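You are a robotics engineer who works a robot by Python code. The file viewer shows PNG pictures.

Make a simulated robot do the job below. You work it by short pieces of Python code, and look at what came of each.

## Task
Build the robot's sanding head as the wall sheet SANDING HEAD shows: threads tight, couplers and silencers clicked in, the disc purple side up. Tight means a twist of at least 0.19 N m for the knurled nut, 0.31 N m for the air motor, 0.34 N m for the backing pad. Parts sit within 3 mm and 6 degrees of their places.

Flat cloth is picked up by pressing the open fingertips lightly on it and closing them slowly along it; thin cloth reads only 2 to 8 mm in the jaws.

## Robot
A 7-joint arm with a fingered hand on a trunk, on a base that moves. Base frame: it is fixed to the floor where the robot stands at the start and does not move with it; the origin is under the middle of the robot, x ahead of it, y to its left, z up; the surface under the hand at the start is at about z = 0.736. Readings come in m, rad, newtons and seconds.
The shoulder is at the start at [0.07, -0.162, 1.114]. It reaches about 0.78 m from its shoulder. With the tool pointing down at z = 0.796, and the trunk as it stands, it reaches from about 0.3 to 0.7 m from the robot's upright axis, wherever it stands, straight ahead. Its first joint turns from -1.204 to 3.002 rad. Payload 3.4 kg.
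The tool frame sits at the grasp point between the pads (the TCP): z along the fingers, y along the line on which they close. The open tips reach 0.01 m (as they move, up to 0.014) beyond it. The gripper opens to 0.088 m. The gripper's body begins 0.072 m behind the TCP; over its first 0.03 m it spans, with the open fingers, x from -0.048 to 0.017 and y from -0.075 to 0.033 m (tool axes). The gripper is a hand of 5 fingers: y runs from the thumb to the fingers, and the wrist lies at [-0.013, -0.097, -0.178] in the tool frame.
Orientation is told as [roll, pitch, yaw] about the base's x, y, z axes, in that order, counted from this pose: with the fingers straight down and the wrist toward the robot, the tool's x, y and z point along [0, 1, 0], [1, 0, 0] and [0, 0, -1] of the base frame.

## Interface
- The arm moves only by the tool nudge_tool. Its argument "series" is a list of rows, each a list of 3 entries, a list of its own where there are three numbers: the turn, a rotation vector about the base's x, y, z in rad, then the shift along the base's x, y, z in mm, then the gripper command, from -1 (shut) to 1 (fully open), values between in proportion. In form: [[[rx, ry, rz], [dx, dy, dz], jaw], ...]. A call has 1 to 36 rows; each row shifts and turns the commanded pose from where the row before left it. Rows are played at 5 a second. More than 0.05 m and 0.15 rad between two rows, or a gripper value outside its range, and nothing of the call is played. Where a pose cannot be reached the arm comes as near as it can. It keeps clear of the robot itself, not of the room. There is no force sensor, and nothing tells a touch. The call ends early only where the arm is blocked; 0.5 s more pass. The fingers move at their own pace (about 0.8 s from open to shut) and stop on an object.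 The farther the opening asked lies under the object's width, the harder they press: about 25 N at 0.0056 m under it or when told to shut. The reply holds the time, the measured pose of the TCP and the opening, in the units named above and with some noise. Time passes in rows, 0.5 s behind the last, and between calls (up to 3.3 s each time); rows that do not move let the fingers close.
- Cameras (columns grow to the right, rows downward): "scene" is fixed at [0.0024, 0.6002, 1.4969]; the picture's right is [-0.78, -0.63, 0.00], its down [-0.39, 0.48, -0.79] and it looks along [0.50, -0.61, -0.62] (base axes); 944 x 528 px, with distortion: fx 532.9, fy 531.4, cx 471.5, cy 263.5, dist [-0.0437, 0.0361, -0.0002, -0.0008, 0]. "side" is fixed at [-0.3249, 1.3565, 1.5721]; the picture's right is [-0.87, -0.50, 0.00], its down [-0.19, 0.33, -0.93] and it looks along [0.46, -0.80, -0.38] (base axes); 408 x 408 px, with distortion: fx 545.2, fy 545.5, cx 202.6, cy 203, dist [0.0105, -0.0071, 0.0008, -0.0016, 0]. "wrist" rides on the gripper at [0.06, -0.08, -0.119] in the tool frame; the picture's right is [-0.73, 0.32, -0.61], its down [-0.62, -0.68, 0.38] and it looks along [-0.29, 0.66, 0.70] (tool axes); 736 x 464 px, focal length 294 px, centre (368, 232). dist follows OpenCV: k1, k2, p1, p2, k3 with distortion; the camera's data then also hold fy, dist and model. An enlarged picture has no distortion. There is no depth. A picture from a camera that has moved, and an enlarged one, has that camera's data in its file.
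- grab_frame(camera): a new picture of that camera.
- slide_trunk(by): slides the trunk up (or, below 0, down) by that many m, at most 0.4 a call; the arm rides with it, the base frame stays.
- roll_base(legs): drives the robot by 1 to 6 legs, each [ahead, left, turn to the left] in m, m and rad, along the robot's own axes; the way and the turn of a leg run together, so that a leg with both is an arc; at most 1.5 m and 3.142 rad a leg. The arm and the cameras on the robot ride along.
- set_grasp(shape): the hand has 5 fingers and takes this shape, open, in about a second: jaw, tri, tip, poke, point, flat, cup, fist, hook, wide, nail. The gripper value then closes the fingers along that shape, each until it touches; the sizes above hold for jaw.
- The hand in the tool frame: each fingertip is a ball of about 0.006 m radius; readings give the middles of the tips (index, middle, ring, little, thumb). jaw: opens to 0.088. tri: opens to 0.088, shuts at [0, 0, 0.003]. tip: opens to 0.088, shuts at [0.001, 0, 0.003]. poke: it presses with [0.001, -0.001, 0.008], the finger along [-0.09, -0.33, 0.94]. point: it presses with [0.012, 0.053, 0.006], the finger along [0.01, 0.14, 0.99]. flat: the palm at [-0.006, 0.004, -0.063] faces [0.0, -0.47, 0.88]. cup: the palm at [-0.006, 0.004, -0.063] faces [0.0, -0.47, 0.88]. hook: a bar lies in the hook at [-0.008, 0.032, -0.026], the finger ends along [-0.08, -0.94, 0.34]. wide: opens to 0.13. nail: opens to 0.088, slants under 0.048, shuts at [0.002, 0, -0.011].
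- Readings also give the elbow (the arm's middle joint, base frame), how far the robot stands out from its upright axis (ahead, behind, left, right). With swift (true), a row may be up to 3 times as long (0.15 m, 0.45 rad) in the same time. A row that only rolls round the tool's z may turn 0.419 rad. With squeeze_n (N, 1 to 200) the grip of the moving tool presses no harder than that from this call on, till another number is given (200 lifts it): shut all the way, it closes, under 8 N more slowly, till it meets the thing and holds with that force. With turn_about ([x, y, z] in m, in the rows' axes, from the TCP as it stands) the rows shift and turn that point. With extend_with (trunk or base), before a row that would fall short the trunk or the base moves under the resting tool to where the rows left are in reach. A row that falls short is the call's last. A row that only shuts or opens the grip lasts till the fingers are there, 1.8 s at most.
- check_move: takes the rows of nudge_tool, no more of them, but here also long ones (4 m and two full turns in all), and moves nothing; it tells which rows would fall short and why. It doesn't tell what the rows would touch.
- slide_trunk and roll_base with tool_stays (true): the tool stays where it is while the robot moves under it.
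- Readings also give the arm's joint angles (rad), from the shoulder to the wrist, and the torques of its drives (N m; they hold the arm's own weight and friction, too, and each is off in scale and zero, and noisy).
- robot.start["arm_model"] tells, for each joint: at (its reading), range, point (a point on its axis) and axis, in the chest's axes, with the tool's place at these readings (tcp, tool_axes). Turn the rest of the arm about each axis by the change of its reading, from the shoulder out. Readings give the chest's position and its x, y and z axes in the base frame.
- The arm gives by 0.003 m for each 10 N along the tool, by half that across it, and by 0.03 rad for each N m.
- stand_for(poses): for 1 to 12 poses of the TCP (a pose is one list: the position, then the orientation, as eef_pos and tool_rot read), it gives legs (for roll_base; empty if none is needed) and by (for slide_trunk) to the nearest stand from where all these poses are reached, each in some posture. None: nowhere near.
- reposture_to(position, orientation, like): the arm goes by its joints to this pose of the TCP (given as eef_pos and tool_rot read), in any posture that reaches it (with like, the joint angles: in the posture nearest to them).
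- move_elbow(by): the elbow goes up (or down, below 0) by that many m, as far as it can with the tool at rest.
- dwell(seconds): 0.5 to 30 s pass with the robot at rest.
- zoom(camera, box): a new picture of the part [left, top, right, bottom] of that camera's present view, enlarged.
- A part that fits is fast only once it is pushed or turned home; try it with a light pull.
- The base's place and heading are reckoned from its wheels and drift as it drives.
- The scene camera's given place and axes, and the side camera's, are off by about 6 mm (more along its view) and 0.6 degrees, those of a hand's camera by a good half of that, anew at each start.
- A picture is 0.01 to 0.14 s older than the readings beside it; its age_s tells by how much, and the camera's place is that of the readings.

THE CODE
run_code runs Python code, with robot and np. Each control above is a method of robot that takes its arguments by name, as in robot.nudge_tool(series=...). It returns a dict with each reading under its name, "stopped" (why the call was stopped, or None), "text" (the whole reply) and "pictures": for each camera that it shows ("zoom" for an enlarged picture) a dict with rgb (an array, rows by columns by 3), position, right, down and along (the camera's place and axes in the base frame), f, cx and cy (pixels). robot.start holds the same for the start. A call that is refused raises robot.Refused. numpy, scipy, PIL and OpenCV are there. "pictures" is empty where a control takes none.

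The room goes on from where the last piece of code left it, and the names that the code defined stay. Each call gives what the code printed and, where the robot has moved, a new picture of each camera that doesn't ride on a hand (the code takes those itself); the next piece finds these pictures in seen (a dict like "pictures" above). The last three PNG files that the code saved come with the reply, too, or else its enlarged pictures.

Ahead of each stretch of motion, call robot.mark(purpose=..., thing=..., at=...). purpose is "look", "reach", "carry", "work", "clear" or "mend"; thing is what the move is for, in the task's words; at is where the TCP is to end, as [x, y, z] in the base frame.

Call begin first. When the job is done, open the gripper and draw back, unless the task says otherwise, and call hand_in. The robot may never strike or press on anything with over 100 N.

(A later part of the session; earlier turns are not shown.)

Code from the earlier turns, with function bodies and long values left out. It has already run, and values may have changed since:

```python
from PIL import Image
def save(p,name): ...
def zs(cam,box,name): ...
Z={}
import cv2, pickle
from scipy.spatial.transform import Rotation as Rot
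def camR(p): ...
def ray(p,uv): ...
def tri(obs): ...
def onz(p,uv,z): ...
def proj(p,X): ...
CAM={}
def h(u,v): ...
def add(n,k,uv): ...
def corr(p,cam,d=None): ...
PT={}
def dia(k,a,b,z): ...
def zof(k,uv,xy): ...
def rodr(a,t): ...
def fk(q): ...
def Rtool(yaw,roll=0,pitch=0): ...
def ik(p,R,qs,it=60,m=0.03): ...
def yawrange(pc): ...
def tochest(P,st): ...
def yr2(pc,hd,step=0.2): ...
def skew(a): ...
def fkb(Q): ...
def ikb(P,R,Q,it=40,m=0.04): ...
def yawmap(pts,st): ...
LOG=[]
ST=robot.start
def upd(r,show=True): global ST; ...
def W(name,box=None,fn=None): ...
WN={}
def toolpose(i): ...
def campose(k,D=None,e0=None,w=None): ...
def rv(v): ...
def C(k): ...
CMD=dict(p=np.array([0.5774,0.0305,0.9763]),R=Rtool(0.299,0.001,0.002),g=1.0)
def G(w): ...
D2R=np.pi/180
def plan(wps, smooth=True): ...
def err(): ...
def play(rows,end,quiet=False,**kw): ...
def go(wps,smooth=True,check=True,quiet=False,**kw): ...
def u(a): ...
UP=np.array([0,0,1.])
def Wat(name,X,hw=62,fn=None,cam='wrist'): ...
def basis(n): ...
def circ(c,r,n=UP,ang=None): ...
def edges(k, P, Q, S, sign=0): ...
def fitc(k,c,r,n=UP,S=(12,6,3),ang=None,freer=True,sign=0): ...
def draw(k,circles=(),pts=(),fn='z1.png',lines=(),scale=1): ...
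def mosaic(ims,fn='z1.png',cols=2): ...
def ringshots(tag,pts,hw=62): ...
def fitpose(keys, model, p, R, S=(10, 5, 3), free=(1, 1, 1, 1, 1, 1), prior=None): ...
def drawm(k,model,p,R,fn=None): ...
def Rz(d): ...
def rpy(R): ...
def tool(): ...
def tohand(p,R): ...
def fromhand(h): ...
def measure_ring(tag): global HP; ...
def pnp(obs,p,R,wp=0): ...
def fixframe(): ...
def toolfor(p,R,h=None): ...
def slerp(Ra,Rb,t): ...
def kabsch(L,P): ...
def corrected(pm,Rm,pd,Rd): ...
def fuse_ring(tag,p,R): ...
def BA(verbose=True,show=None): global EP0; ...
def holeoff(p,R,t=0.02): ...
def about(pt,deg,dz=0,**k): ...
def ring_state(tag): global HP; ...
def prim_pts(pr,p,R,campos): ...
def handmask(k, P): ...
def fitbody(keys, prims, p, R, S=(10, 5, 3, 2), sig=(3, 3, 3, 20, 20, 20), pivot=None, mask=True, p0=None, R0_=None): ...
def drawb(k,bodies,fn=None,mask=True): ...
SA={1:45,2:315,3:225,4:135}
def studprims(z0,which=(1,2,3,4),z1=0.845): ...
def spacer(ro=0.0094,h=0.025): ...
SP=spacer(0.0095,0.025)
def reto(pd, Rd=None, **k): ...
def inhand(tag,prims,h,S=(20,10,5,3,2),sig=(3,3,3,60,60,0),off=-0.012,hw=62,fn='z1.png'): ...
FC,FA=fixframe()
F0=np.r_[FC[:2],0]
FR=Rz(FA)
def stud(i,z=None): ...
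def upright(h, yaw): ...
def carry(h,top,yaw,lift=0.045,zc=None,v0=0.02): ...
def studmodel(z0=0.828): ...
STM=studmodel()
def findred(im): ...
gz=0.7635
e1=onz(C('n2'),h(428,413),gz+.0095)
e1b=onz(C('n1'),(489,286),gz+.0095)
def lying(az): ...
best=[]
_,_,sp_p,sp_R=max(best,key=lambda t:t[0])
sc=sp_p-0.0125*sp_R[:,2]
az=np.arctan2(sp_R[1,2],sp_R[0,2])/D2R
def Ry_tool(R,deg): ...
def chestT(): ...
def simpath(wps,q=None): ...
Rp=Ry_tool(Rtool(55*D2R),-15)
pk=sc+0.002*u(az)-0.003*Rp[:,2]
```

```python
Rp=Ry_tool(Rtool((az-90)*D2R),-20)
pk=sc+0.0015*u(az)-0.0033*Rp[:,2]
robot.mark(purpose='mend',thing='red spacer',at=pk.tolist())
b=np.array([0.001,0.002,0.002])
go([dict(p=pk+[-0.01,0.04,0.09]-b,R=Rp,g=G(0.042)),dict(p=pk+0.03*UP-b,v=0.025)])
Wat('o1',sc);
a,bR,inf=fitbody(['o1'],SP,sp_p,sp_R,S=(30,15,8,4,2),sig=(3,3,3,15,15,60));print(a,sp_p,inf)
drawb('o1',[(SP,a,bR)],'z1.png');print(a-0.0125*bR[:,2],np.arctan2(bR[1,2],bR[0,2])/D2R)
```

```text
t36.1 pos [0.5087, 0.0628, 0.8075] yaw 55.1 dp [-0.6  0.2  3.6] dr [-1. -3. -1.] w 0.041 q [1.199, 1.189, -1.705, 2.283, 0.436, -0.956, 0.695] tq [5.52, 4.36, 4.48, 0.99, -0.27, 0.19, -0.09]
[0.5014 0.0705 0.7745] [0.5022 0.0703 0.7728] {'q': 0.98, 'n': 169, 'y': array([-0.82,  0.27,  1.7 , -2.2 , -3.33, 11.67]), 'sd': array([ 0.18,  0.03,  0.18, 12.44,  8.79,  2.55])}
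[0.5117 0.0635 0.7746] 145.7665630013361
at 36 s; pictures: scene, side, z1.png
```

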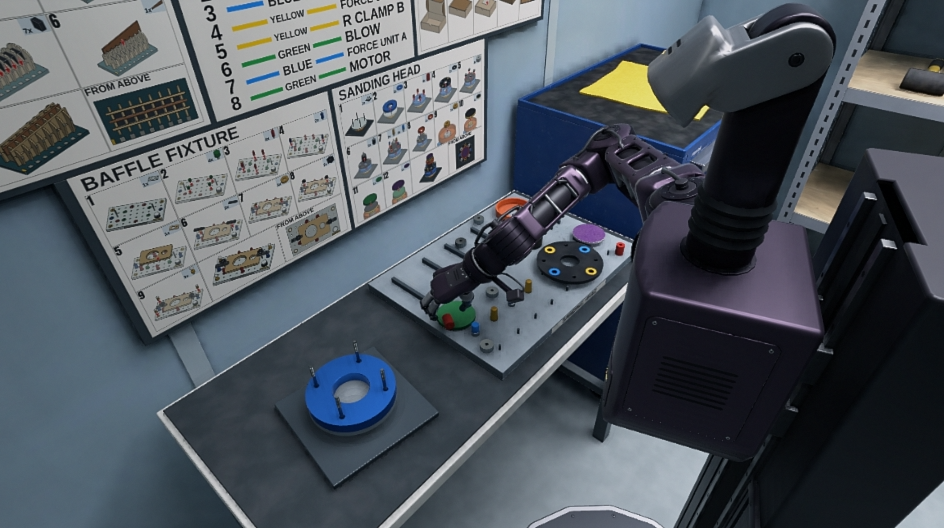

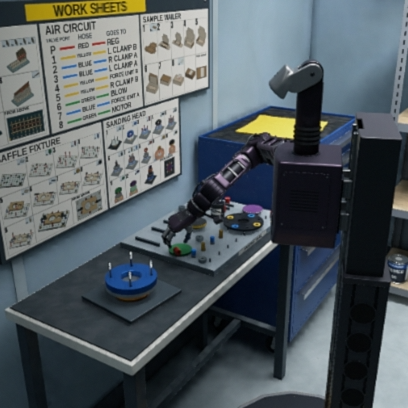

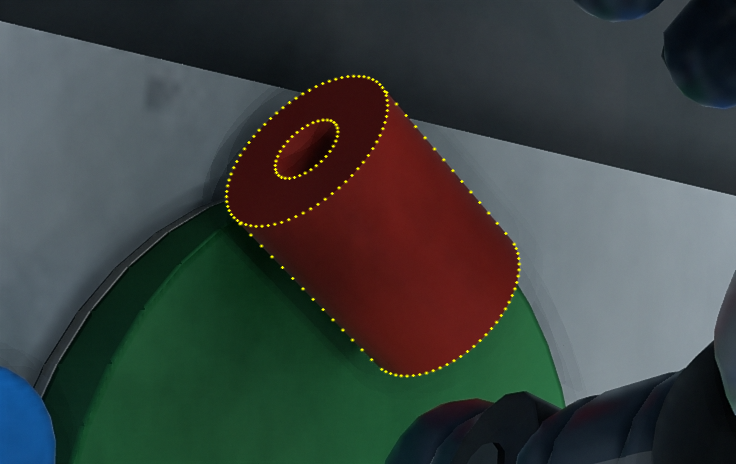

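```python
cen=a-0.0125*bR[:,2];pk=cen+0.0012*u(az)-0.003*Rp[:,2]-0.0015*Rp[:,1]
HP=(Rp.T@(a-pk),Rp.T@bR)
go([reto(pk,Rp,v=0.011)])
r=go([dict(g=-1,n=1)],smooth=False,check=False,squeeze_n=5);print(r['fingertips'])
HP=inhand('p1',SP,HP,sig=(3,3,3,80,80,80),fn='z1.png')
r=go([dict(p=CMD['p']+0.016*UP,v=0.008)]);print(r['fingertips'])
HP=inhand('p2',SP,HP,sig=(3,3,3,80,80,80),fn='z2.png')
Wat('p3',np.array(ST['eef_pos']),50,cam='scene',fn='z3.png');
```

```text
t37.2 pos [0.5094, 0.0659, 0.7768] yaw 55.1 dp [-0.3  2.6  3. ] dr [-3. -5. -1.] w 0.0414 q [1.154, 1.145, -1.756, 2.22, 0.33, -0.915, 0.759] tq [4.93, 3.57, 2.98, 0.58, -0.07, 0.05, -0.07]
t39.5 pos [0.5078, 0.0655, 0.7765] yaw 55.1 dp [-1.9  2.2  2.7] dr [-3. -5. -1.] w 0.0068 q [1.154, 1.147, -1.756, 2.22, 0.333, -0.916, 0.759] tq [5.03, 3.35, 3.71, 0.58, -0.32, 0.22, -0.03]
[[0.0071, 0.0008, 0.0035], [-0.0081, 0.0015, 0.0032], [-0.0211, -0.0066, -0.0502], [-0.0298, -0.0058, -0.056], [-0.0019, -0.0236, 0.004]]
in hand [10.9  0.3  0.2] axis [-953.    1.] world [0.4996 0.0716 0.7726] [177.3   87.47 -37.59] 0.63 35 [ 1.96  0.24  1.65 66.32 47.48  9.86]
t40.6 pos [0.5097, 0.0644, 0.7924] yaw 55.1 dp [0.  1.1 2.6] dr [ 1. -5. -0.] w 0.0054 q [1.187, 1.166, -1.742, 2.251, 0.382, -0.932, 0.731] tq [5.92, 3.97, 4.38, 1.07, -0.31, 0.17, -0.08]
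[[0.0071, 0.0008, 0.0035], [-0.0081, 0.0015, 0.0032], [-0.0206, -0.0049, -0.0516], [-0.0308, -0.0061, -0.0564], [-0.0013, -0.0258, 0.0027]]
in hand [11.3 -1.   0.2] axis [-939.   56.] world [0.5005 0.0696 0.7883] [159.86  89.88 -51.84] 0.61 36 [ 0.82  0.09  0.68 66.33 44.07  7.95]
at 41 s; pictures: scene, side, z1.png, z2.png, z3.png
```

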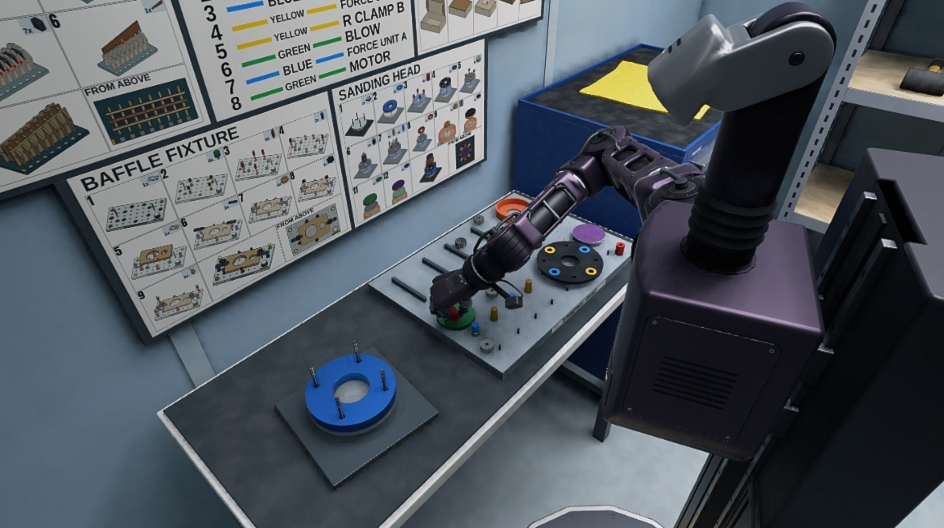

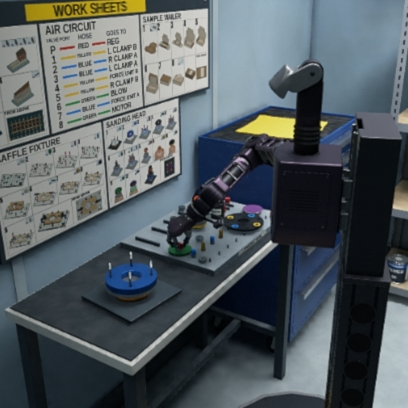

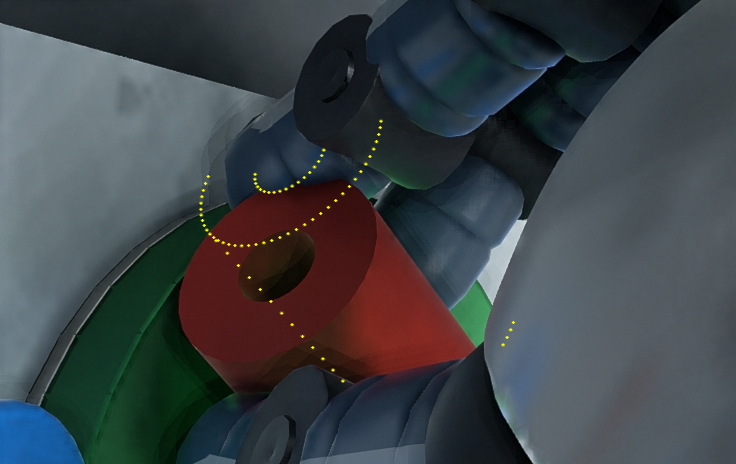

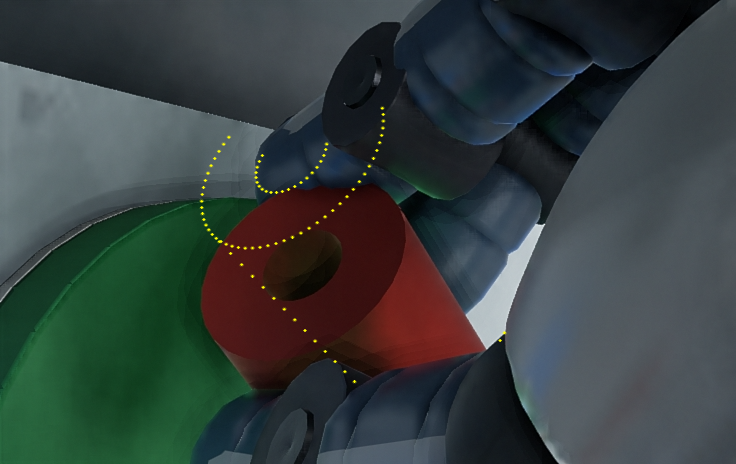

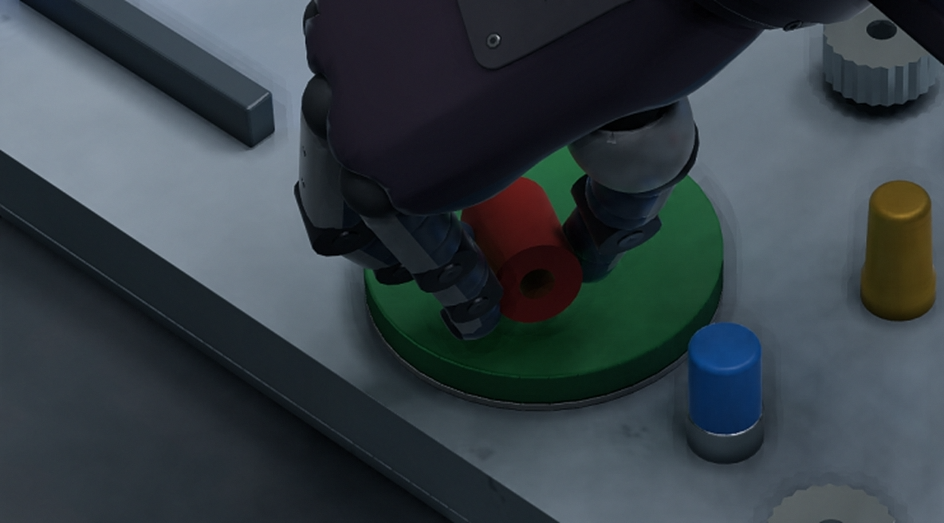

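```python
X,e=tri([(C('p2'),(303,265)),(C('p3'),(537,282))]);print(X,e)
o,d=ray(C('p2'),(303,265));X=o+d*((X-o)@d)
a2,R2,inf=fitbody(['p2'],SP,X,bR,S=(20,12,6,3,2),sig=(3,3,3,150,150,150));print(a2,inf)
HP=tohand(a2,R2);print(np.round(HP[0]*1000,1),HP[1][:,2],np.round((HP[0]-0.0125*HP[1][:,2])*1000,1))
mosaic([drawb('p2',[(SP,a2,R2)]),drawb('p3',[(SP,a2,R2)])],'z1.png')
Wat('p4',np.array(ST['eef_pos']),30,cam='side');Image.fromarray(Z['p4']['rgb']).resize((816,816),Image.LANCZOS).save('z2.png')
```

```text
[0.4973 0.0602 0.7918] [np.float64(0.0006405351065218767), np.float64(0.0006405351065218874)]
[0.4973 0.06   0.7924] {'q': 0.96, 'n': 119, 'y': array([ -0.43,   0.04,   0.2 ,  66.48, 101.29,  -2.59]), 'sd': array([  0.39,   0.03,   0.32, 113.09,  77.3 ,  10.03])}
[  7.2 -10.7  -2.7] [ 0.8918 -0.0082 -0.4524] [ -3.9 -10.6   3. ]
at 41 s; pictures: z1.png, z2.png
```

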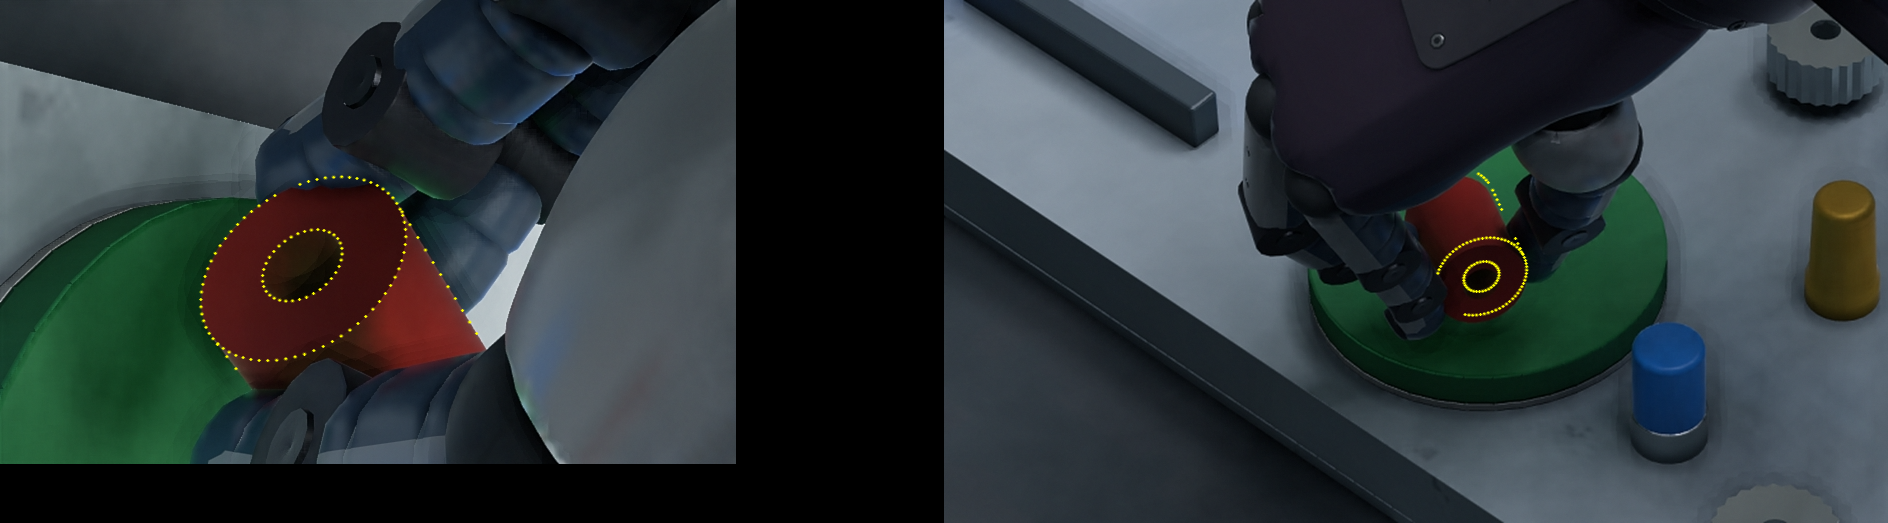

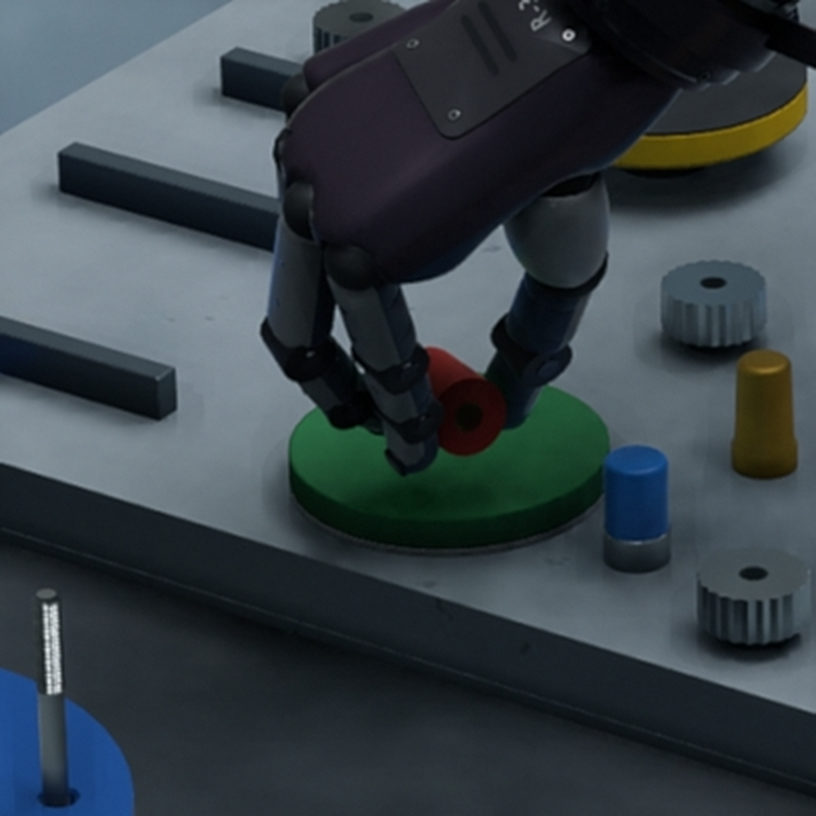

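```python
r=upd(robot.dwell(seconds=1.0));print(r['fingertips'])
HP=inhand('p5',SP,HP,sig=(3,3,3,80,80,0),fn='z1.png');print(HP[1][:,2])
```

```text
t 41.6 pos [0.5096, 0.0645, 0.792] rot [-0.35, -0.003, 0.962] w 0.0053 q [1.185, 1.164, -1.742, 2.251, 0.382, -0.932, 0.731] stop None
[[0.0071, 0.0008, 0.0035], [-0.0081, 0.0015, 0.0032], [-0.0206, -0.0049, -0.0516], [-0.0308, -0.0061, -0.0564], [-0.0013, -0.0258, 0.0027]]
in hand [  7.4 -10.7  -2.8] axis [-891.    8.] world [0.497  0.0602 0.7921] [  0.86  83.08 146.48] 0.96 121 [ 0.35  0.03  0.29 34.85 22.64  0.  ]
[ 0.8911 -0.0082 -0.4537]
at 42 s; pictures: scene, side, z1.png
```

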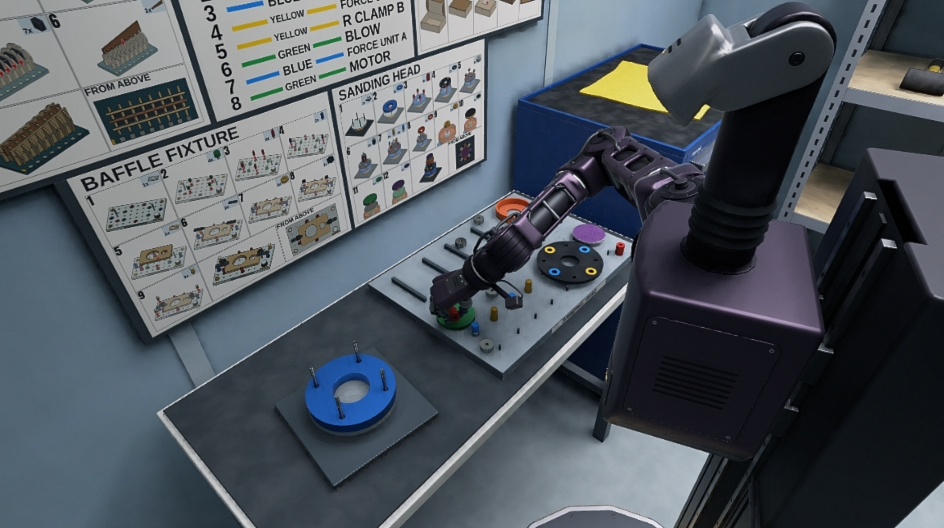

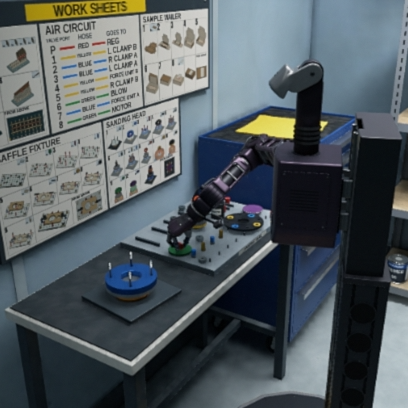

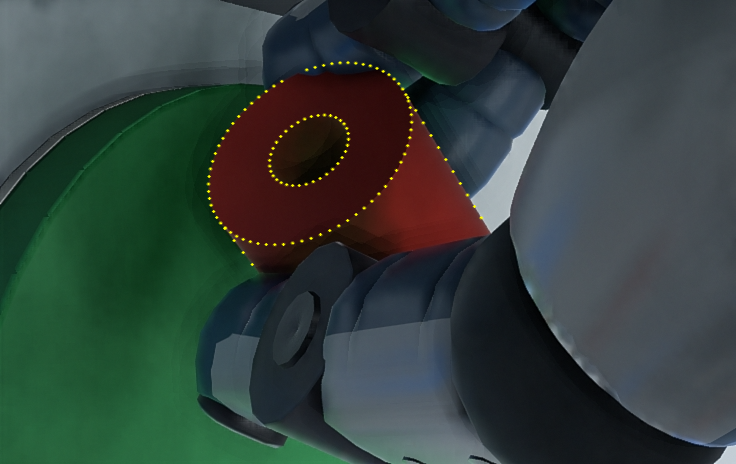

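```python
def upright_from(h,R):
    ax=R@h[1][:,2];v=np.cross(ax,UP);s=np.linalg.norm(v);return rv(v/max(s,1e-9)*np.arctan2(s,ax[2]))@R
Rq=upright_from(HP,Ry_tool(Rtool(-25*D2R),63))
b=np.array([0.002,0.002,0.0025])
tp=stud(3)+0.033*UP-Rq@HP[0]-b
robot.mark(purpose='carry',thing='red spacer',at=(tp-0.055*UP).tolist())
p0=CMD['p'];Ra=CMD['R']
r=go([dict(p=p0+0.035*UP,R=slerp(Ra,Rq,0.08),v=0.012),dict(p=np.r_[(p0*0.6+tp*0.4)[:2],0.885],R=slerp(Ra,Rq,0.55),w=0.11),dict(p=tp+0.012*UP,R=Rq,w=0.11,v=0.025),dict(p=tp,v=0.008)]);print(r['fingertips'])
HP=inhand('q1',SP,HP,sig=(3,3,3,80,80,0),fn=None);print(HP[1][:,2])
def locfix(tag,fixm,pts,S=(16,8,4,2),hw=62):
    keys=[]
    for i,P in enumerate(pts): Wat('%s_%d'%(tag,i),P,hw);keys.append('%s_%d'%(tag,i))
    s=len(LOG)-1;WN.pop(s,None);tp=np.array(LOG[s]['eef_pos'])
    pw,Rw,inf=fitbody(keys,fixm,F0,FR,S=S,sig=(2,2,2,4,4,4),pivot=tp)
    y=inf['y']*1e-3;Q=rv(y[3:]);WN[s]=np.r_[-Q.T@y[:3],-y[3:]];print('cam fix',np.round(WN[s]*1000,1),inf['q'],inf['n'],inf['sd']);return keys
RZ=0.8013
def ringprims(off=(0,0),z=RZ): return [('c',(off[0],off[1],z),0.072,np.arange(0,360,2)),('c',(off[0],off[1],z),0.0309,np.arange(0,360,4))]
FIXM=ringprims((-0.0003,0.0003))+STM
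ks=locfix('q',FIXM,[np.array([stud(i) for i in SA]+list(circ(np.r_[FC[:2],.8],.072))),stud(3)-0.012*UP,stud(4)-0.01*UP,stud(1)-0.01*UP])
mosaic([drawb(k,[(FIXM,F0,FR),(SP,*fromhand(HP))]) for k in ks],'z1.png')
p,R=fromhand(HP);print('bottom off',(p-0.025*R[:,2]-stud(3))*1000,R[:,2])
```

```text
t46.7 pos [0.4796, 0.2594, 0.8726] yaw -25.0 dp [0.4 1.7 2.2] dr [-0.  4. -1.] w 0.0051 q [0.354, 0.492, -0.972, 2.306, -0.386, -1.354, 2.26] tq [5.31, 1.59, 2.47, 3.45, -0.5, 0.4, -0.07]
[[0.0071, 0.0008, 0.0035], [-0.007, 0.0019, 0.0031], [-0.0206, -0.0049, -0.0516], [-0.0308, -0.0061, -0.0564], [-0.0007, -0.0236, 0.0026]]
in hand [  7.8 -10.7  -4.8] axis [-863.   27.] world [0.4697 0.2632 0.8819] [-0.86 -3.17 65.33] 0.94 122 [0.32 0.14 0.33 4.08 6.94 0.  ]
[ 0.8634 -0.0266 -0.5038]
cam fix [ 0.2  2.4 -2.9 -0.3 -4.7 -1.7] 0.7 403 [0.14 0.23 0.3  1.47 1.35 1.76]
bottom off [-1.0352  1.7405  6.1474] [-0.0414 -0.0435  0.9982]
at 47 s; pictures: scene, side, z1.png
```

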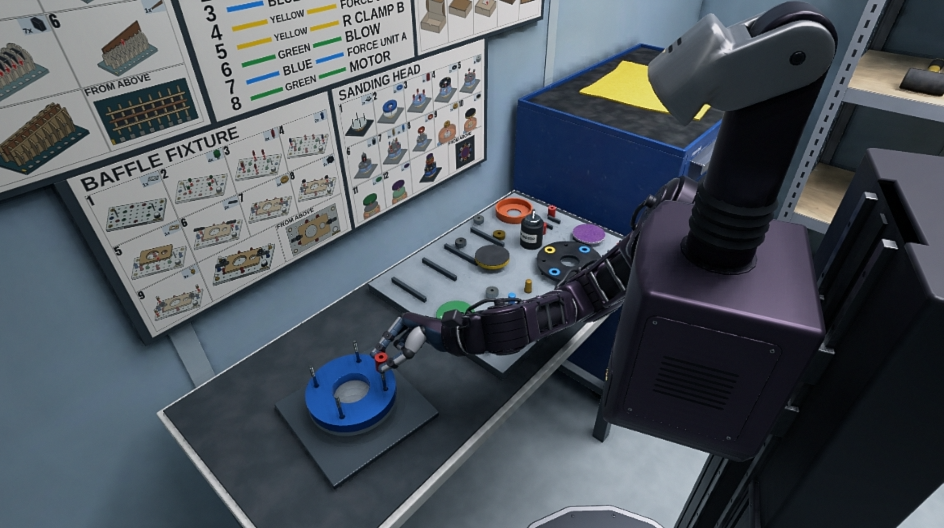

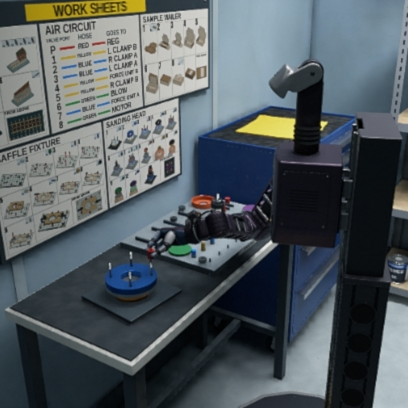

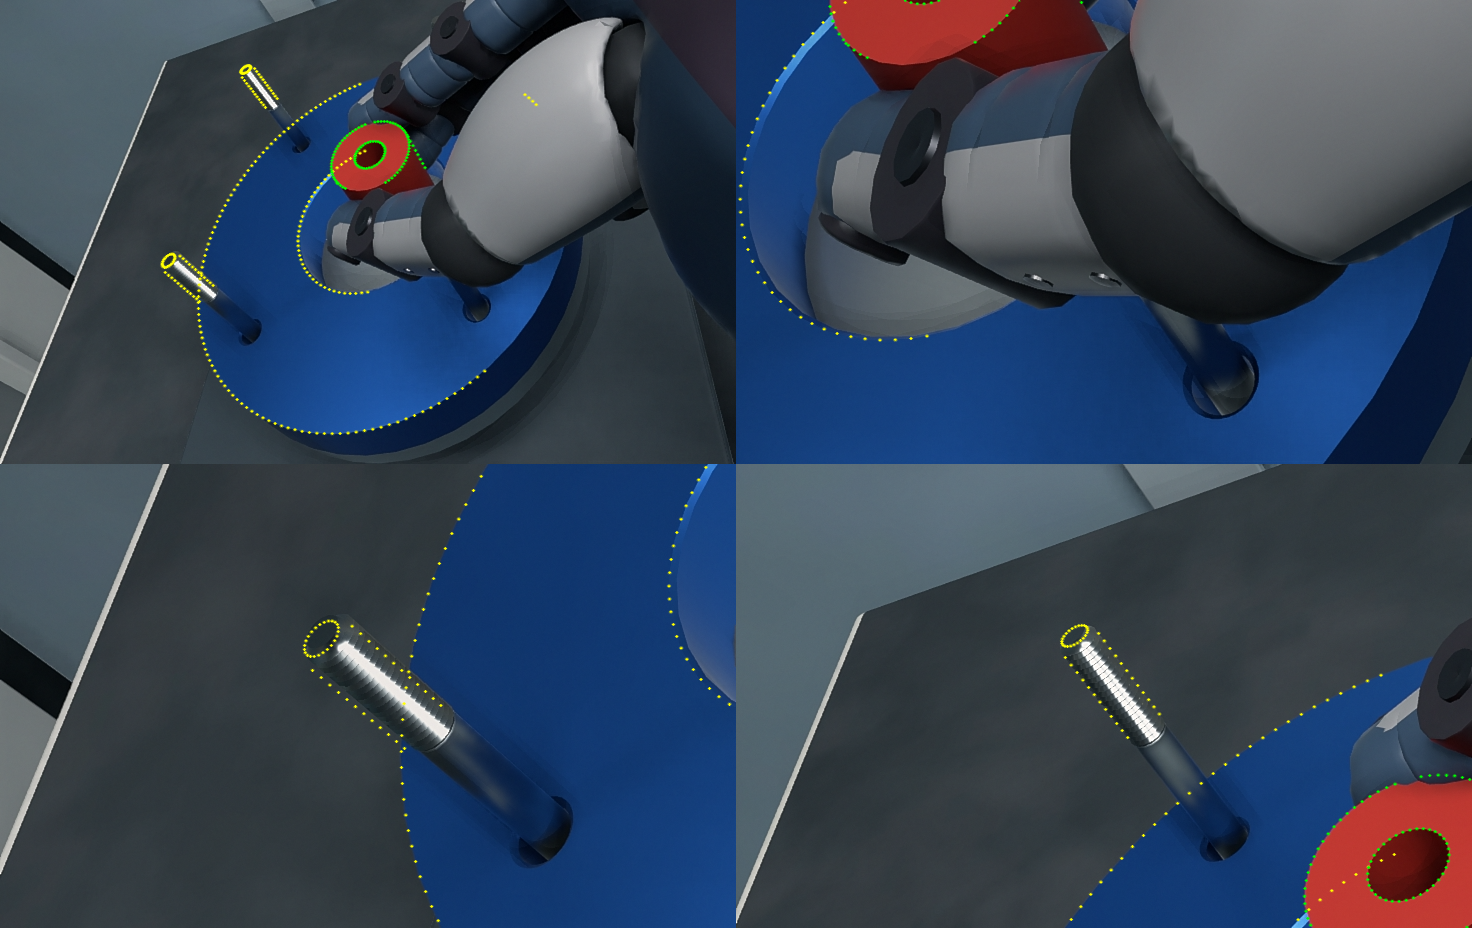

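```python
def crosscheck(tag,prims,h,off=-0.015,fn='z2.png',S=(6,3,2),sig=(1.5,1.5,1.5,30,30,0),extra=(),wk=None):
    p,R=fromhand(h)
    Wat(tag+'s',p+off*UP,45,cam='scene');Z[tag+'s']['hs']=len(LOG)-1;Wat(tag+'d',p+off*UP,30,cam='side');Z[tag+'d']['hs']=len(LOG)-1
    p2,R2,inf=fitbody([tag+'s',tag+'d']+([wk] if wk else []),prims,p,R,S=S,sig=sig);print('joint',inf)
    a=drawb(tag+'s',[(prims,p2,R2)]+list(extra));b=drawb(tag+'d',[(prims,p2,R2)]+list(extra))
    mosaic([a[:,210:733],cv2.resize(b,(523,523))],fn);return p2,R2
p2,R2=crosscheck('q',SP,HP,extra=[(STM,F0,FR)]);print('fixed cams: bottom off',(p2-0.025*R2[:,2]-stud(3))*1000,R2[:,2])
p3,R3=crosscheck('q',SP,HP,extra=[(STM,F0,FR)],wk='q1');print('all: bottom off',(p3-0.025*R3[:,2]-stud(3))*1000,R3[:,2])
```

```text
joint {'q': 0.94, 'n': 267, 'y': array([-0.86, -0.72,  0.28, -3.19,  0.85,  0.  ]), 'sd': array([0.14, 0.11, 0.17, 4.12, 6.18, 0.  ])}
fixed cams: bottom off [-1.9181  0.9439  6.4222] [-0.0405 -0.0404  0.9984]
joint {'q': 0.65, 'n': 377, 'y': array([-0.93, -0.34,  0.83, -6.22, 15.99,  0.  ]), 'sd': array([0.06, 0.03, 0.06, 4.01, 5.44, 0.  ])}
all: bottom off [-2.3627  1.2409  6.9583] [-0.0254 -0.0373  0.999 ]
at 47 s; pictures: z2.png
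```

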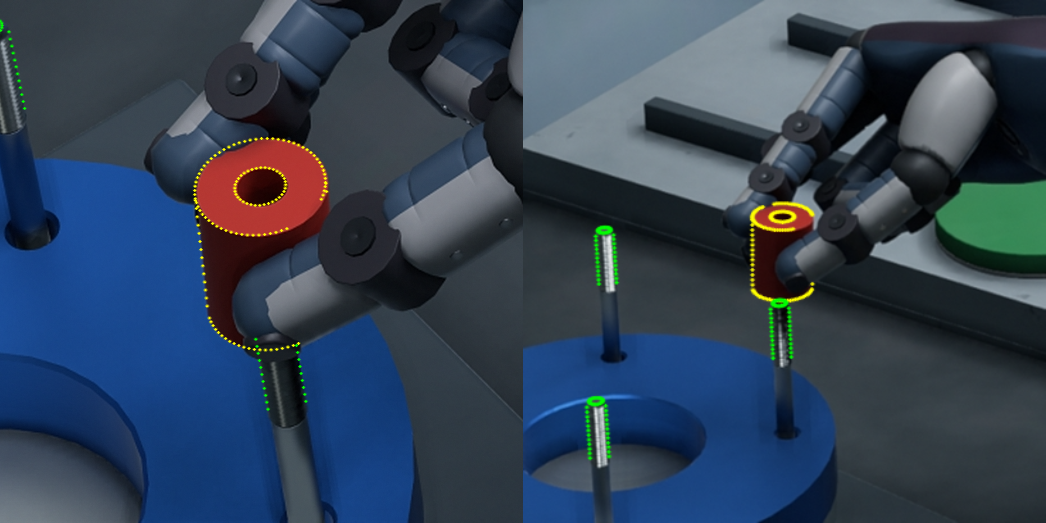

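```python
def fixpose(bot,ax,target,**k):
    ax=np.array(ax,float);ax/=np.linalg.norm(ax);v=np.cross(ax,UP);s=np.linalg.norm(v);dR=rv(v/max(s,1e-9)*np.arctan2(s,ax[2]))
    return dict(p=np.array(target)+dR@(CMD['p']-np.array(bot)),R=dR@CMD['R'],**k)
bot=stud(3)+np.array([-1.8,1.2,6.5])*1e-3
go([fixpose(bot,[-0.038,-0.04,1],stud(3)+0.002*UP,n=2)])
def measure_at(tag,prims,h,length,target,fixm,pts,hw=62,off=-0.012,sig=(3,3,3,80,80,0),cross=True):
    h=inhand(tag+'1',prims,h,sig=sig,fn=None,off=off,hw=hw)
    ks=locfix(tag,fixm,pts)
    p,R=fromhand(h);b=p-length*R[:,2];print('wrist: off',np.round((b-target)*1000,1),np.round(R[:2,2]*1000))
    mosaic([drawb(k,[(fixm,F0,FR),(prims,p,R)]) for k in [tag+'1',ks[0]]],'z1.png')
    if not cross: return h,b,R[:,2],b,R[:,2]
    p2,R2=crosscheck(tag,prims,h,extra=[(fixm,F0,FR)],off=off);b2=p2-length*R2[:,2];print('fixed: off',np.round((b2-target)*1000,1),np.round(R2[:2,2]*1000))
    return h,b,R[:,2],b2,R2[:,2]
def fixpts(): return [np.array([stud(i) for i in SA]+list(circ(np.r_[FC[:2],.8],.072)))]+[stud(i)-0.012*UP for i in SA]
HP,b1,a1,b2,a2=measure_at('r',SP,HP,0.025,stud(3),FIXM,fixpts())
```

```text
t47.8 pos [0.482, 0.2585, 0.8681] yaw -25.2 dp [0.4 1.4 2.2] dr [ 3.  5. -2.] w 0.0051 q [0.307, 0.443, -0.883, 2.299, -0.332, -1.365, 2.143] tq [5.35, 0.5, 1.95, 3.41, -0.49, 0.39, -0.12]
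in hand [  7.9 -11.6  -3.6] axis [-863.   25.] world [0.4721 0.264  0.8771] [ 0.34 -0.33 65.24] 0.97 116 [0.3  0.13 0.33 4.73 6.89 0.  ]
cam fix [ 0.4  1.  -2.9 -1.8 -3.6 -0.9] 0.69 483 [0.12 0.17 0.16 1.09 0.97 1.41]
wrist: off [0.6 0.2 1.3] [-1. -6.]
joint {'q': 0.91, 'n': 265, 'y': array([-0.62, -0.74,  0.14,  1.46,  4.53,  0.  ]), 'sd': array([0.14, 0.11, 0.17, 4.1 , 6.33, 0.  ])}
fixed: off [-0.1 -0.5  1.4] [ 4. -7.]
at 48 s; pictures: scene, side, z1.png, z2.png
```

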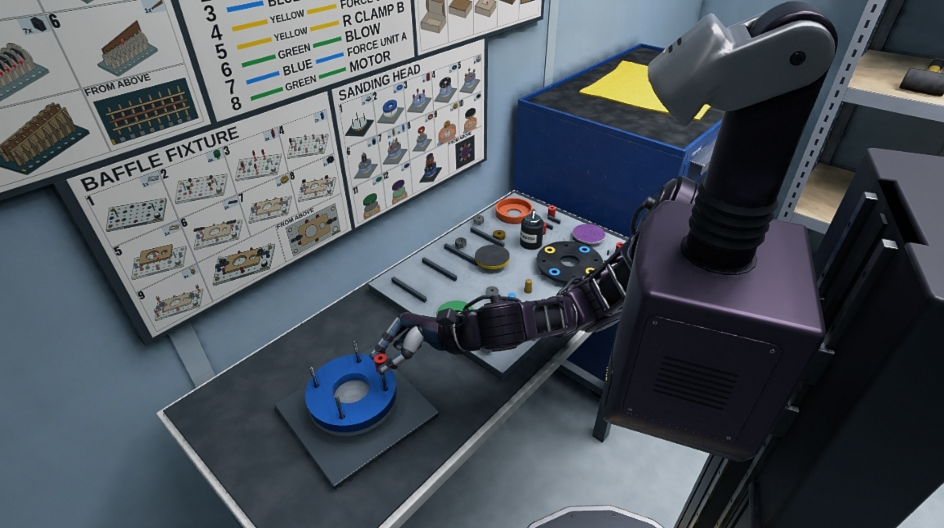

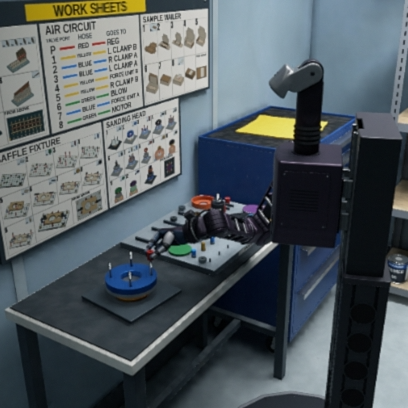

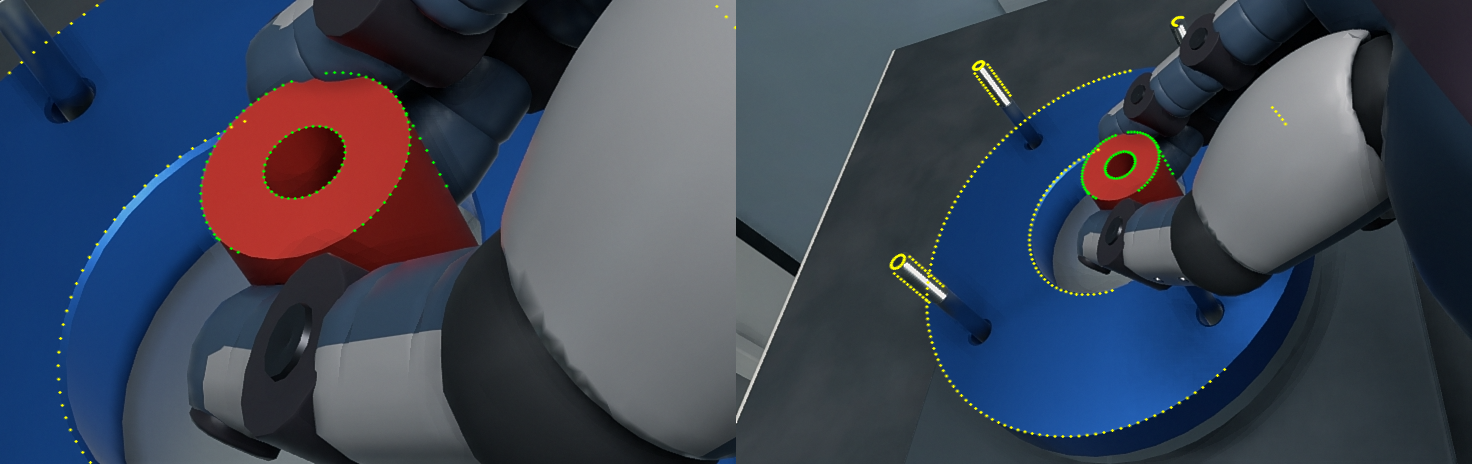

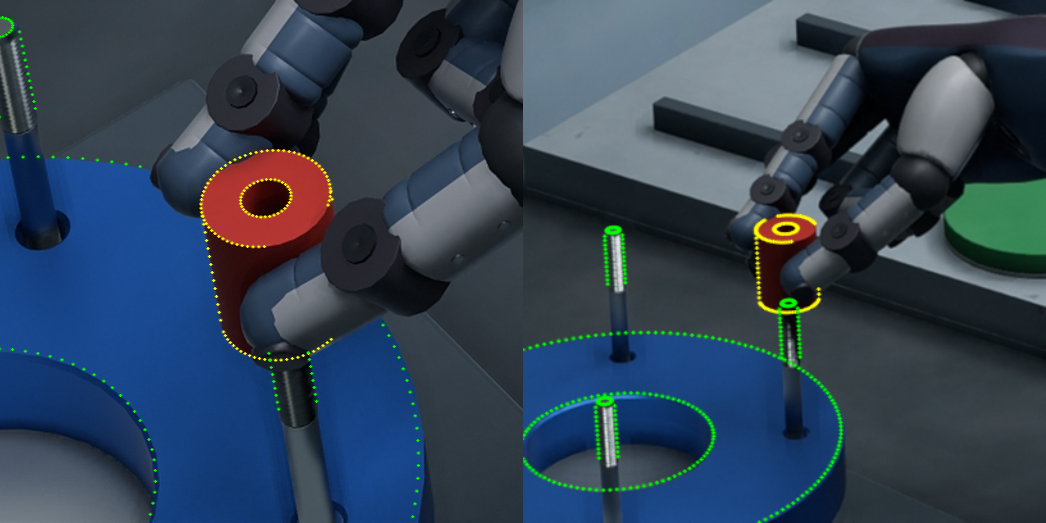

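```python
h0=HP
go([dict(p=CMD['p']-0.0065*UP,v=0.0025)])
HP=inhand('s1_',SP,HP,sig=(3,3,3,80,80,0),fn='z1.png')
sh=np.linalg.norm(HP[0]-h0[0]);print('shift',sh*1000)
if sh<0.002:
    go([dict(p=CMD['p']-(0.0465+0.0013-0.0065-0.0012)*UP,v=0.008)])
    HP=inhand('s2_',SP,HP,sig=(3,3,3,80,80,0),fn='z1.png')
    p2,R2=crosscheck('s2_',SP,HP,S=(12,6,3,2),sig=(3,3,3,30,30,0));print(p2-0.025*R2[:,2]-stud(3,RZ))
```

```text
t48.9 pos [0.4812, 0.2588, 0.8607] yaw -25.2 dp [-0.4  1.7  1.3] dr [ 3.  5. -2.] w 0.0051 q [0.206, 0.377, -0.782, 2.285, -0.351, -1.299, 2.035] tq [4.39, 0.34, 2.02, 3.67, -0.43, 0.61, -0.1]
in hand [  8.2 -10.4  -3.8] axis [-862.   25.] world [0.4724 0.2638 0.87  ] [ 0.33 -0.51 65.24] 0.97 121 [0.31 0.13 0.35 4.18 6.86 0.  ]
shift 1.2019050452139222
t50.6 pos [0.4816, 0.259, 0.8216] yaw -25.1 dp [-0.   1.9  2.3] dr [ 5.  2. -1.] w 0.0051 q [0.099, 0.344, -0.738, 2.182, -0.422, -1.133, 2.037] tq [4.2, 1.22, 1.61, 3.66, -0.34, 0.58, -0.08]
in hand [  8.4 -10.2  -4. ] axis [-864.    3.] world [0.4729 0.2638 0.8311] [ 1.57 -0.47 65.28] 0.89 114 [0.3  0.13 0.33 4.52 7.73 0.  ]
joint {'q': 0.89, 'n': 270, 'y': array([-1.29,  0.97, -1.62, -3.5 , -6.23,  0.  ]), 'sd': array([0.14, 0.12, 0.19, 4.67, 6.68, 0.  ])}
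[-0.0007  0.0002  0.0032]
at 51 s; pictures: scene, side, z1.png, z2.png
```

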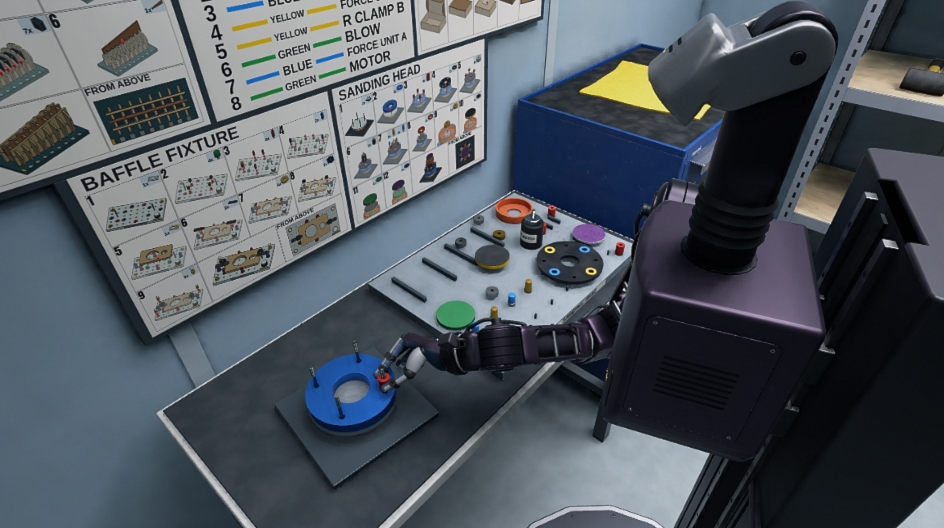

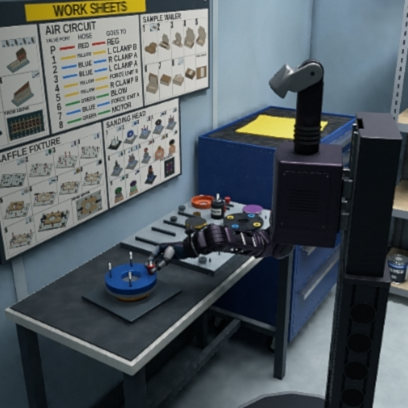

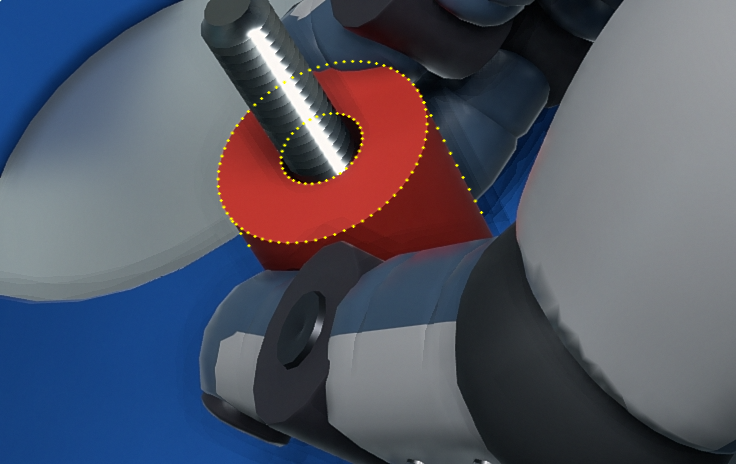

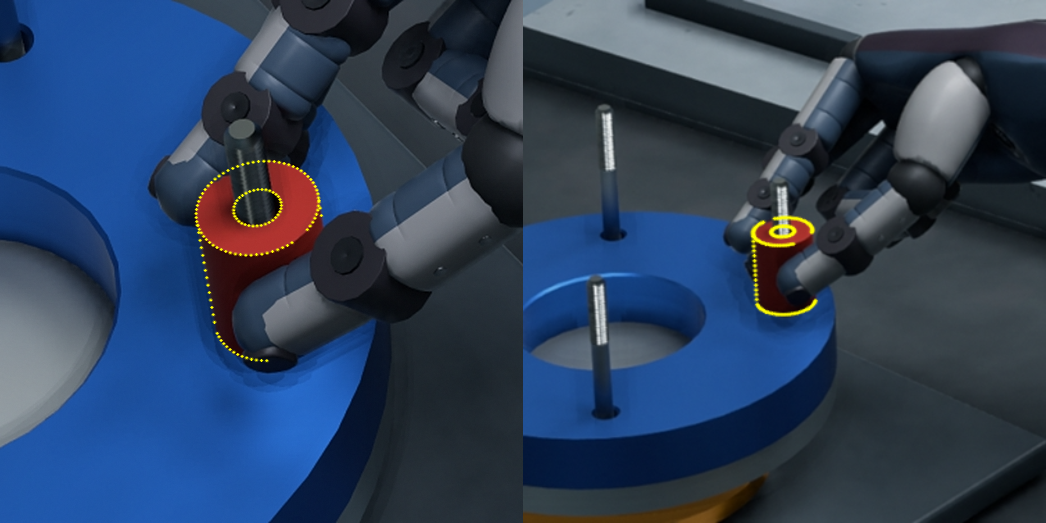

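```python
def plan(wps,smooth=True):
    p,R,g=CMD['p'].copy(),CMD['R'].copy(),CMD['g'];seq=[];gs=[]
    for w in wps:
        p1=np.array(w.get('p',p),float);R1=w['R'] if 'R' in w else (Rtool(w['yaw']*D2R) if 'yaw' in w else R);g1=w.get('g',g)
        r=Rot.from_matrix(R1@R.T).as_rotvec()
        n=w.get('n') or max(1,int(np.ceil(max(np.linalg.norm(p1-p)/w.get('v',0.042),np.linalg.norm(r)/w.get('w',0.135))-1e-6)))
        for i in range(n): seq.append(np.r_[r/n,(p1-p)/n]);gs.append(g1)
        p,R,g=p1,R1,g1
    S=np.array(seq)
    if smooth and len(S)>1:
        S2=np.zeros((len(S)+1,6));S2[:-1]+=S/2;S2[1:]+=S/2;S=S2;gs.append(g)
    Rr=CMD['R'].copy()
    for s in S: Rr=rv(s[:3])@Rr
    S[-1,:3]=Rot.from_matrix(R@Rr.T@rv(S[-1,:3])).as_rotvec()
    rows=[[[float(x) for x in s[:3]],[float(x*1000) for x in s[3:6]],float(a)] for s,a in zip(S,gs)]
    return rows,dict(p=p,R=R,g=g)
PT['redA']=(onz(C('w2'),(473.5,394.5),.780)+onz(C('w3'),(645,108.5),.780))/2;PT['redC']=onz(C('t4'),(662.5,230.5),.780)
print(PT['redA'],PT['redB'],PT['redC'],PT['spindle'])
go([dict(p=CMD['p']-0.0022*UP,n=1),dict(g=G(0.05),n=1)],smooth=False,check=False)
rd=PT['redA'];YP=0;gp=rd-0.0075*UP
robot.mark(purpose='reach',thing='red spacer',at=gp.tolist())
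p0=CMD['p'];Ra=CMD['R'];Rb=Rtool(YP*D2R);b=np.array([0.001,0.002,0.003])
wps=[dict(p=p0+[0,-0.01,0.06],v=0.025),dict(p=[0.51,0.0,0.90],R=slerp(Ra,Rb,0.7),g=G(0.034)),dict(p=gp+[0,0.02,0.125]-b,R=Rb),dict(p=gp+[0,0,0.09]-b,v=.03),dict(p=gp+0.03*UP-b,v=0.025)]
print(simpath(wps));r=go(wps);print(r['elbow'])
def look_part(tag,prims,p,R=np.eye(3),S=(30,15,8,4,2),sig=(3,3,3,8,8,0),off=-0.012,hw=62,fn='z1.png'):
    Wat(tag,p+off*UP,hw);a,bR,inf=fitbody([tag],prims,p,R,S=S,sig=sig);print('part',a,inf['y'],inf['q'],inf['n'],inf['sd']);drawb(tag,[(prims,a,bR)],fn);return a,bR
a,bR=look_part('t_A',SP,rd)
```

```text
[ 0.5467 -0.3214  0.78  ] [ 0.5671 -0.3968  0.7801] [ 0.3621 -0.3588  0.78  ] [ 0.5429 -0.2689  0.8481]
t52.1 pos [0.4808, 0.2586, 0.8204] yaw -25.1 dp [-0.8  1.5  3.3] dr [ 3.  3. -1.] w 0.051 q [0.094, 0.344, -0.738, 2.176, -0.426, -1.124, 2.04] tq [4.19, 0.37, 1.46, 3.79, -0.36, 0.53, -0.09]
(False, array([-0.65,  2.01, -0.63,  1.46,  1.33,  0.29,  0.92]), 'elbow', array([ 0.322, -0.254,  1.192]), 'wrist', array([ 0.449, -0.336,  0.977]))
would fall short: row 5, 6, 7, 8, 9, 10, 11, 12, 13, 14, 15, 16, 17 (row 5: joint 6 at its end (1 is at the shoulder); short by 0.005 m and 0.017 rad; another posture of the arm reaches the last pose; with extend_with the robot looks for a place from which the rows are in reach)
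fingertips at the last pose, as now bent (base frame): [[0.576, -0.314, 0.797], [0.576, -0.329, 0.797], [0.539, -0.343, 0.848], [0.538, -0.353, 0.853], [0.512, -0.322, 0.798]]
Traceback (most recent call last):
  File "code55", line 25, in <module>
    print(simpath(wps));r=go(wps);print(r['elbow'])
                          ~~^^^^^
  File "code18", line 43, in go
    if not t.startswith('every row'): print(t); raise RuntimeError('reach')
                                                ^^^^^^^^^^^^^^^^^^^^^^^^^^^
RuntimeError: reach
at 52 s; pictures: scene, side
```

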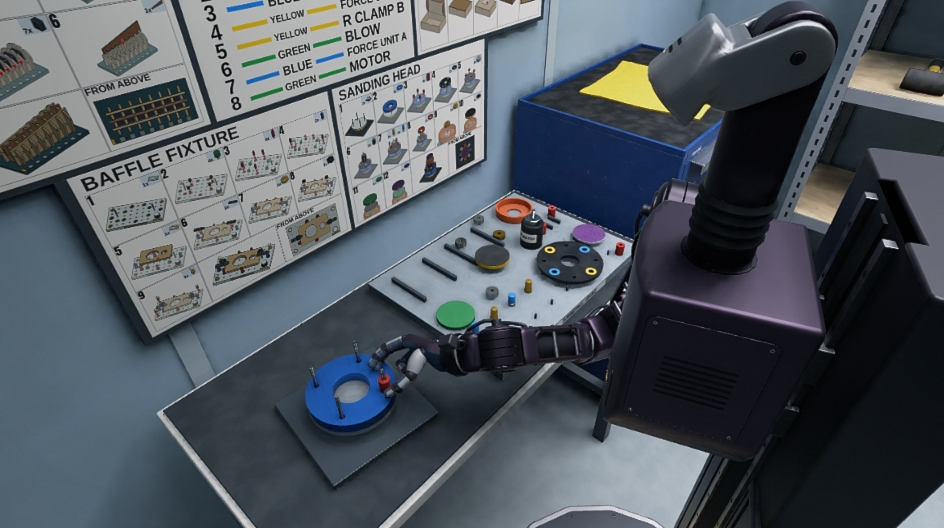

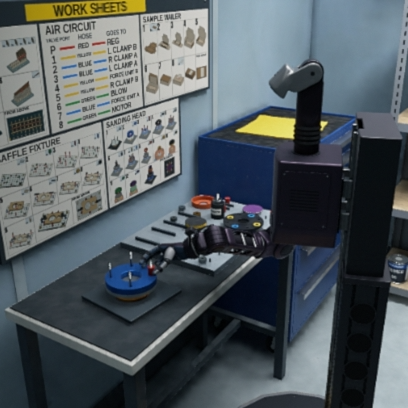

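```python
def feasible(wps):
    rows,_=plan(wps)
    if len(rows)>36: return False,'long'
    t=robot.check_move(series=rows)['text'];return t.startswith('every row'),t
def firstok(cands):
    for lab,wps in cands:
        ok,t=feasible(wps)
        if ok: print('path',lab,len(plan(wps)[0]),'rows');return wps
        print('  no',lab,t[:130])
    raise RuntimeError('no path')
def mk(xm,ym,yw,tl): return [dict(p=p0+[0,-0.01,0.06],v=0.025),dict(p=[xm,ym,0.89],R=Ry_tool(Rtool(yw*D2R),tl),g=G(0.034)),dict(p=gp+[0.01,0.03,0.12]-b,R=Rb),dict(p=gp+[0,0,0.09]-b,v=.03),dict(p=gp+0.03*UP-b,v=0.025)]
wps=firstok([(c,mk(*c)) for c in [(0.55,0.03,5,25),(0.55,0.03,20,25),(0.58,0.03,20,25),(0.55,0.05,35,15),(0.58,0.05,35,15)]])
r=go(wps);print(r['elbow'])
def look_part(tag,prims,p,R=np.eye(3),S=(30,15,8,4,2),sig=(3,3,3,8,8,0),off=-0.012,hw=62,fn='z1.png'):
    Wat(tag,p+off*UP,hw);a,bR,inf=fitbody([tag],prims,p,R,S=S,sig=sig);print('part',a,inf['y'],inf['q'],inf['n'],inf['sd']);drawb(tag,[(prims,a,bR)],fn);return a,bR
a,bR=look_part('t_A',SP,rd)
W('_f',fn='z2.png');
```

```text
path (0.55, 0.03, 5, 25) 23 rows
t57.1 pos [0.5444, -0.3245, 0.8023] yaw 0.2 dp [-1.3 -1.1  2.8] dr [ 4. -2.  4.] w 0.0344 q [0.408, 1.742, -1.15, 1.477, 1.962, -0.223, -0.126] tq [2.62, 18.08, 4.47, -1.95, -0.05, 0.43, -0.09]
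[0.2453, -0.3004, 1.145]
part [ 0.5467 -0.3182  0.7802] [ 0.07  3.15  0.25 -0.22  3.54  0.  ] 0.99 169 [0.14 0.09 0.24 2.25 2.44 0.  ]
at 57 s; pictures: scene, side, z1.png, z2.png
```

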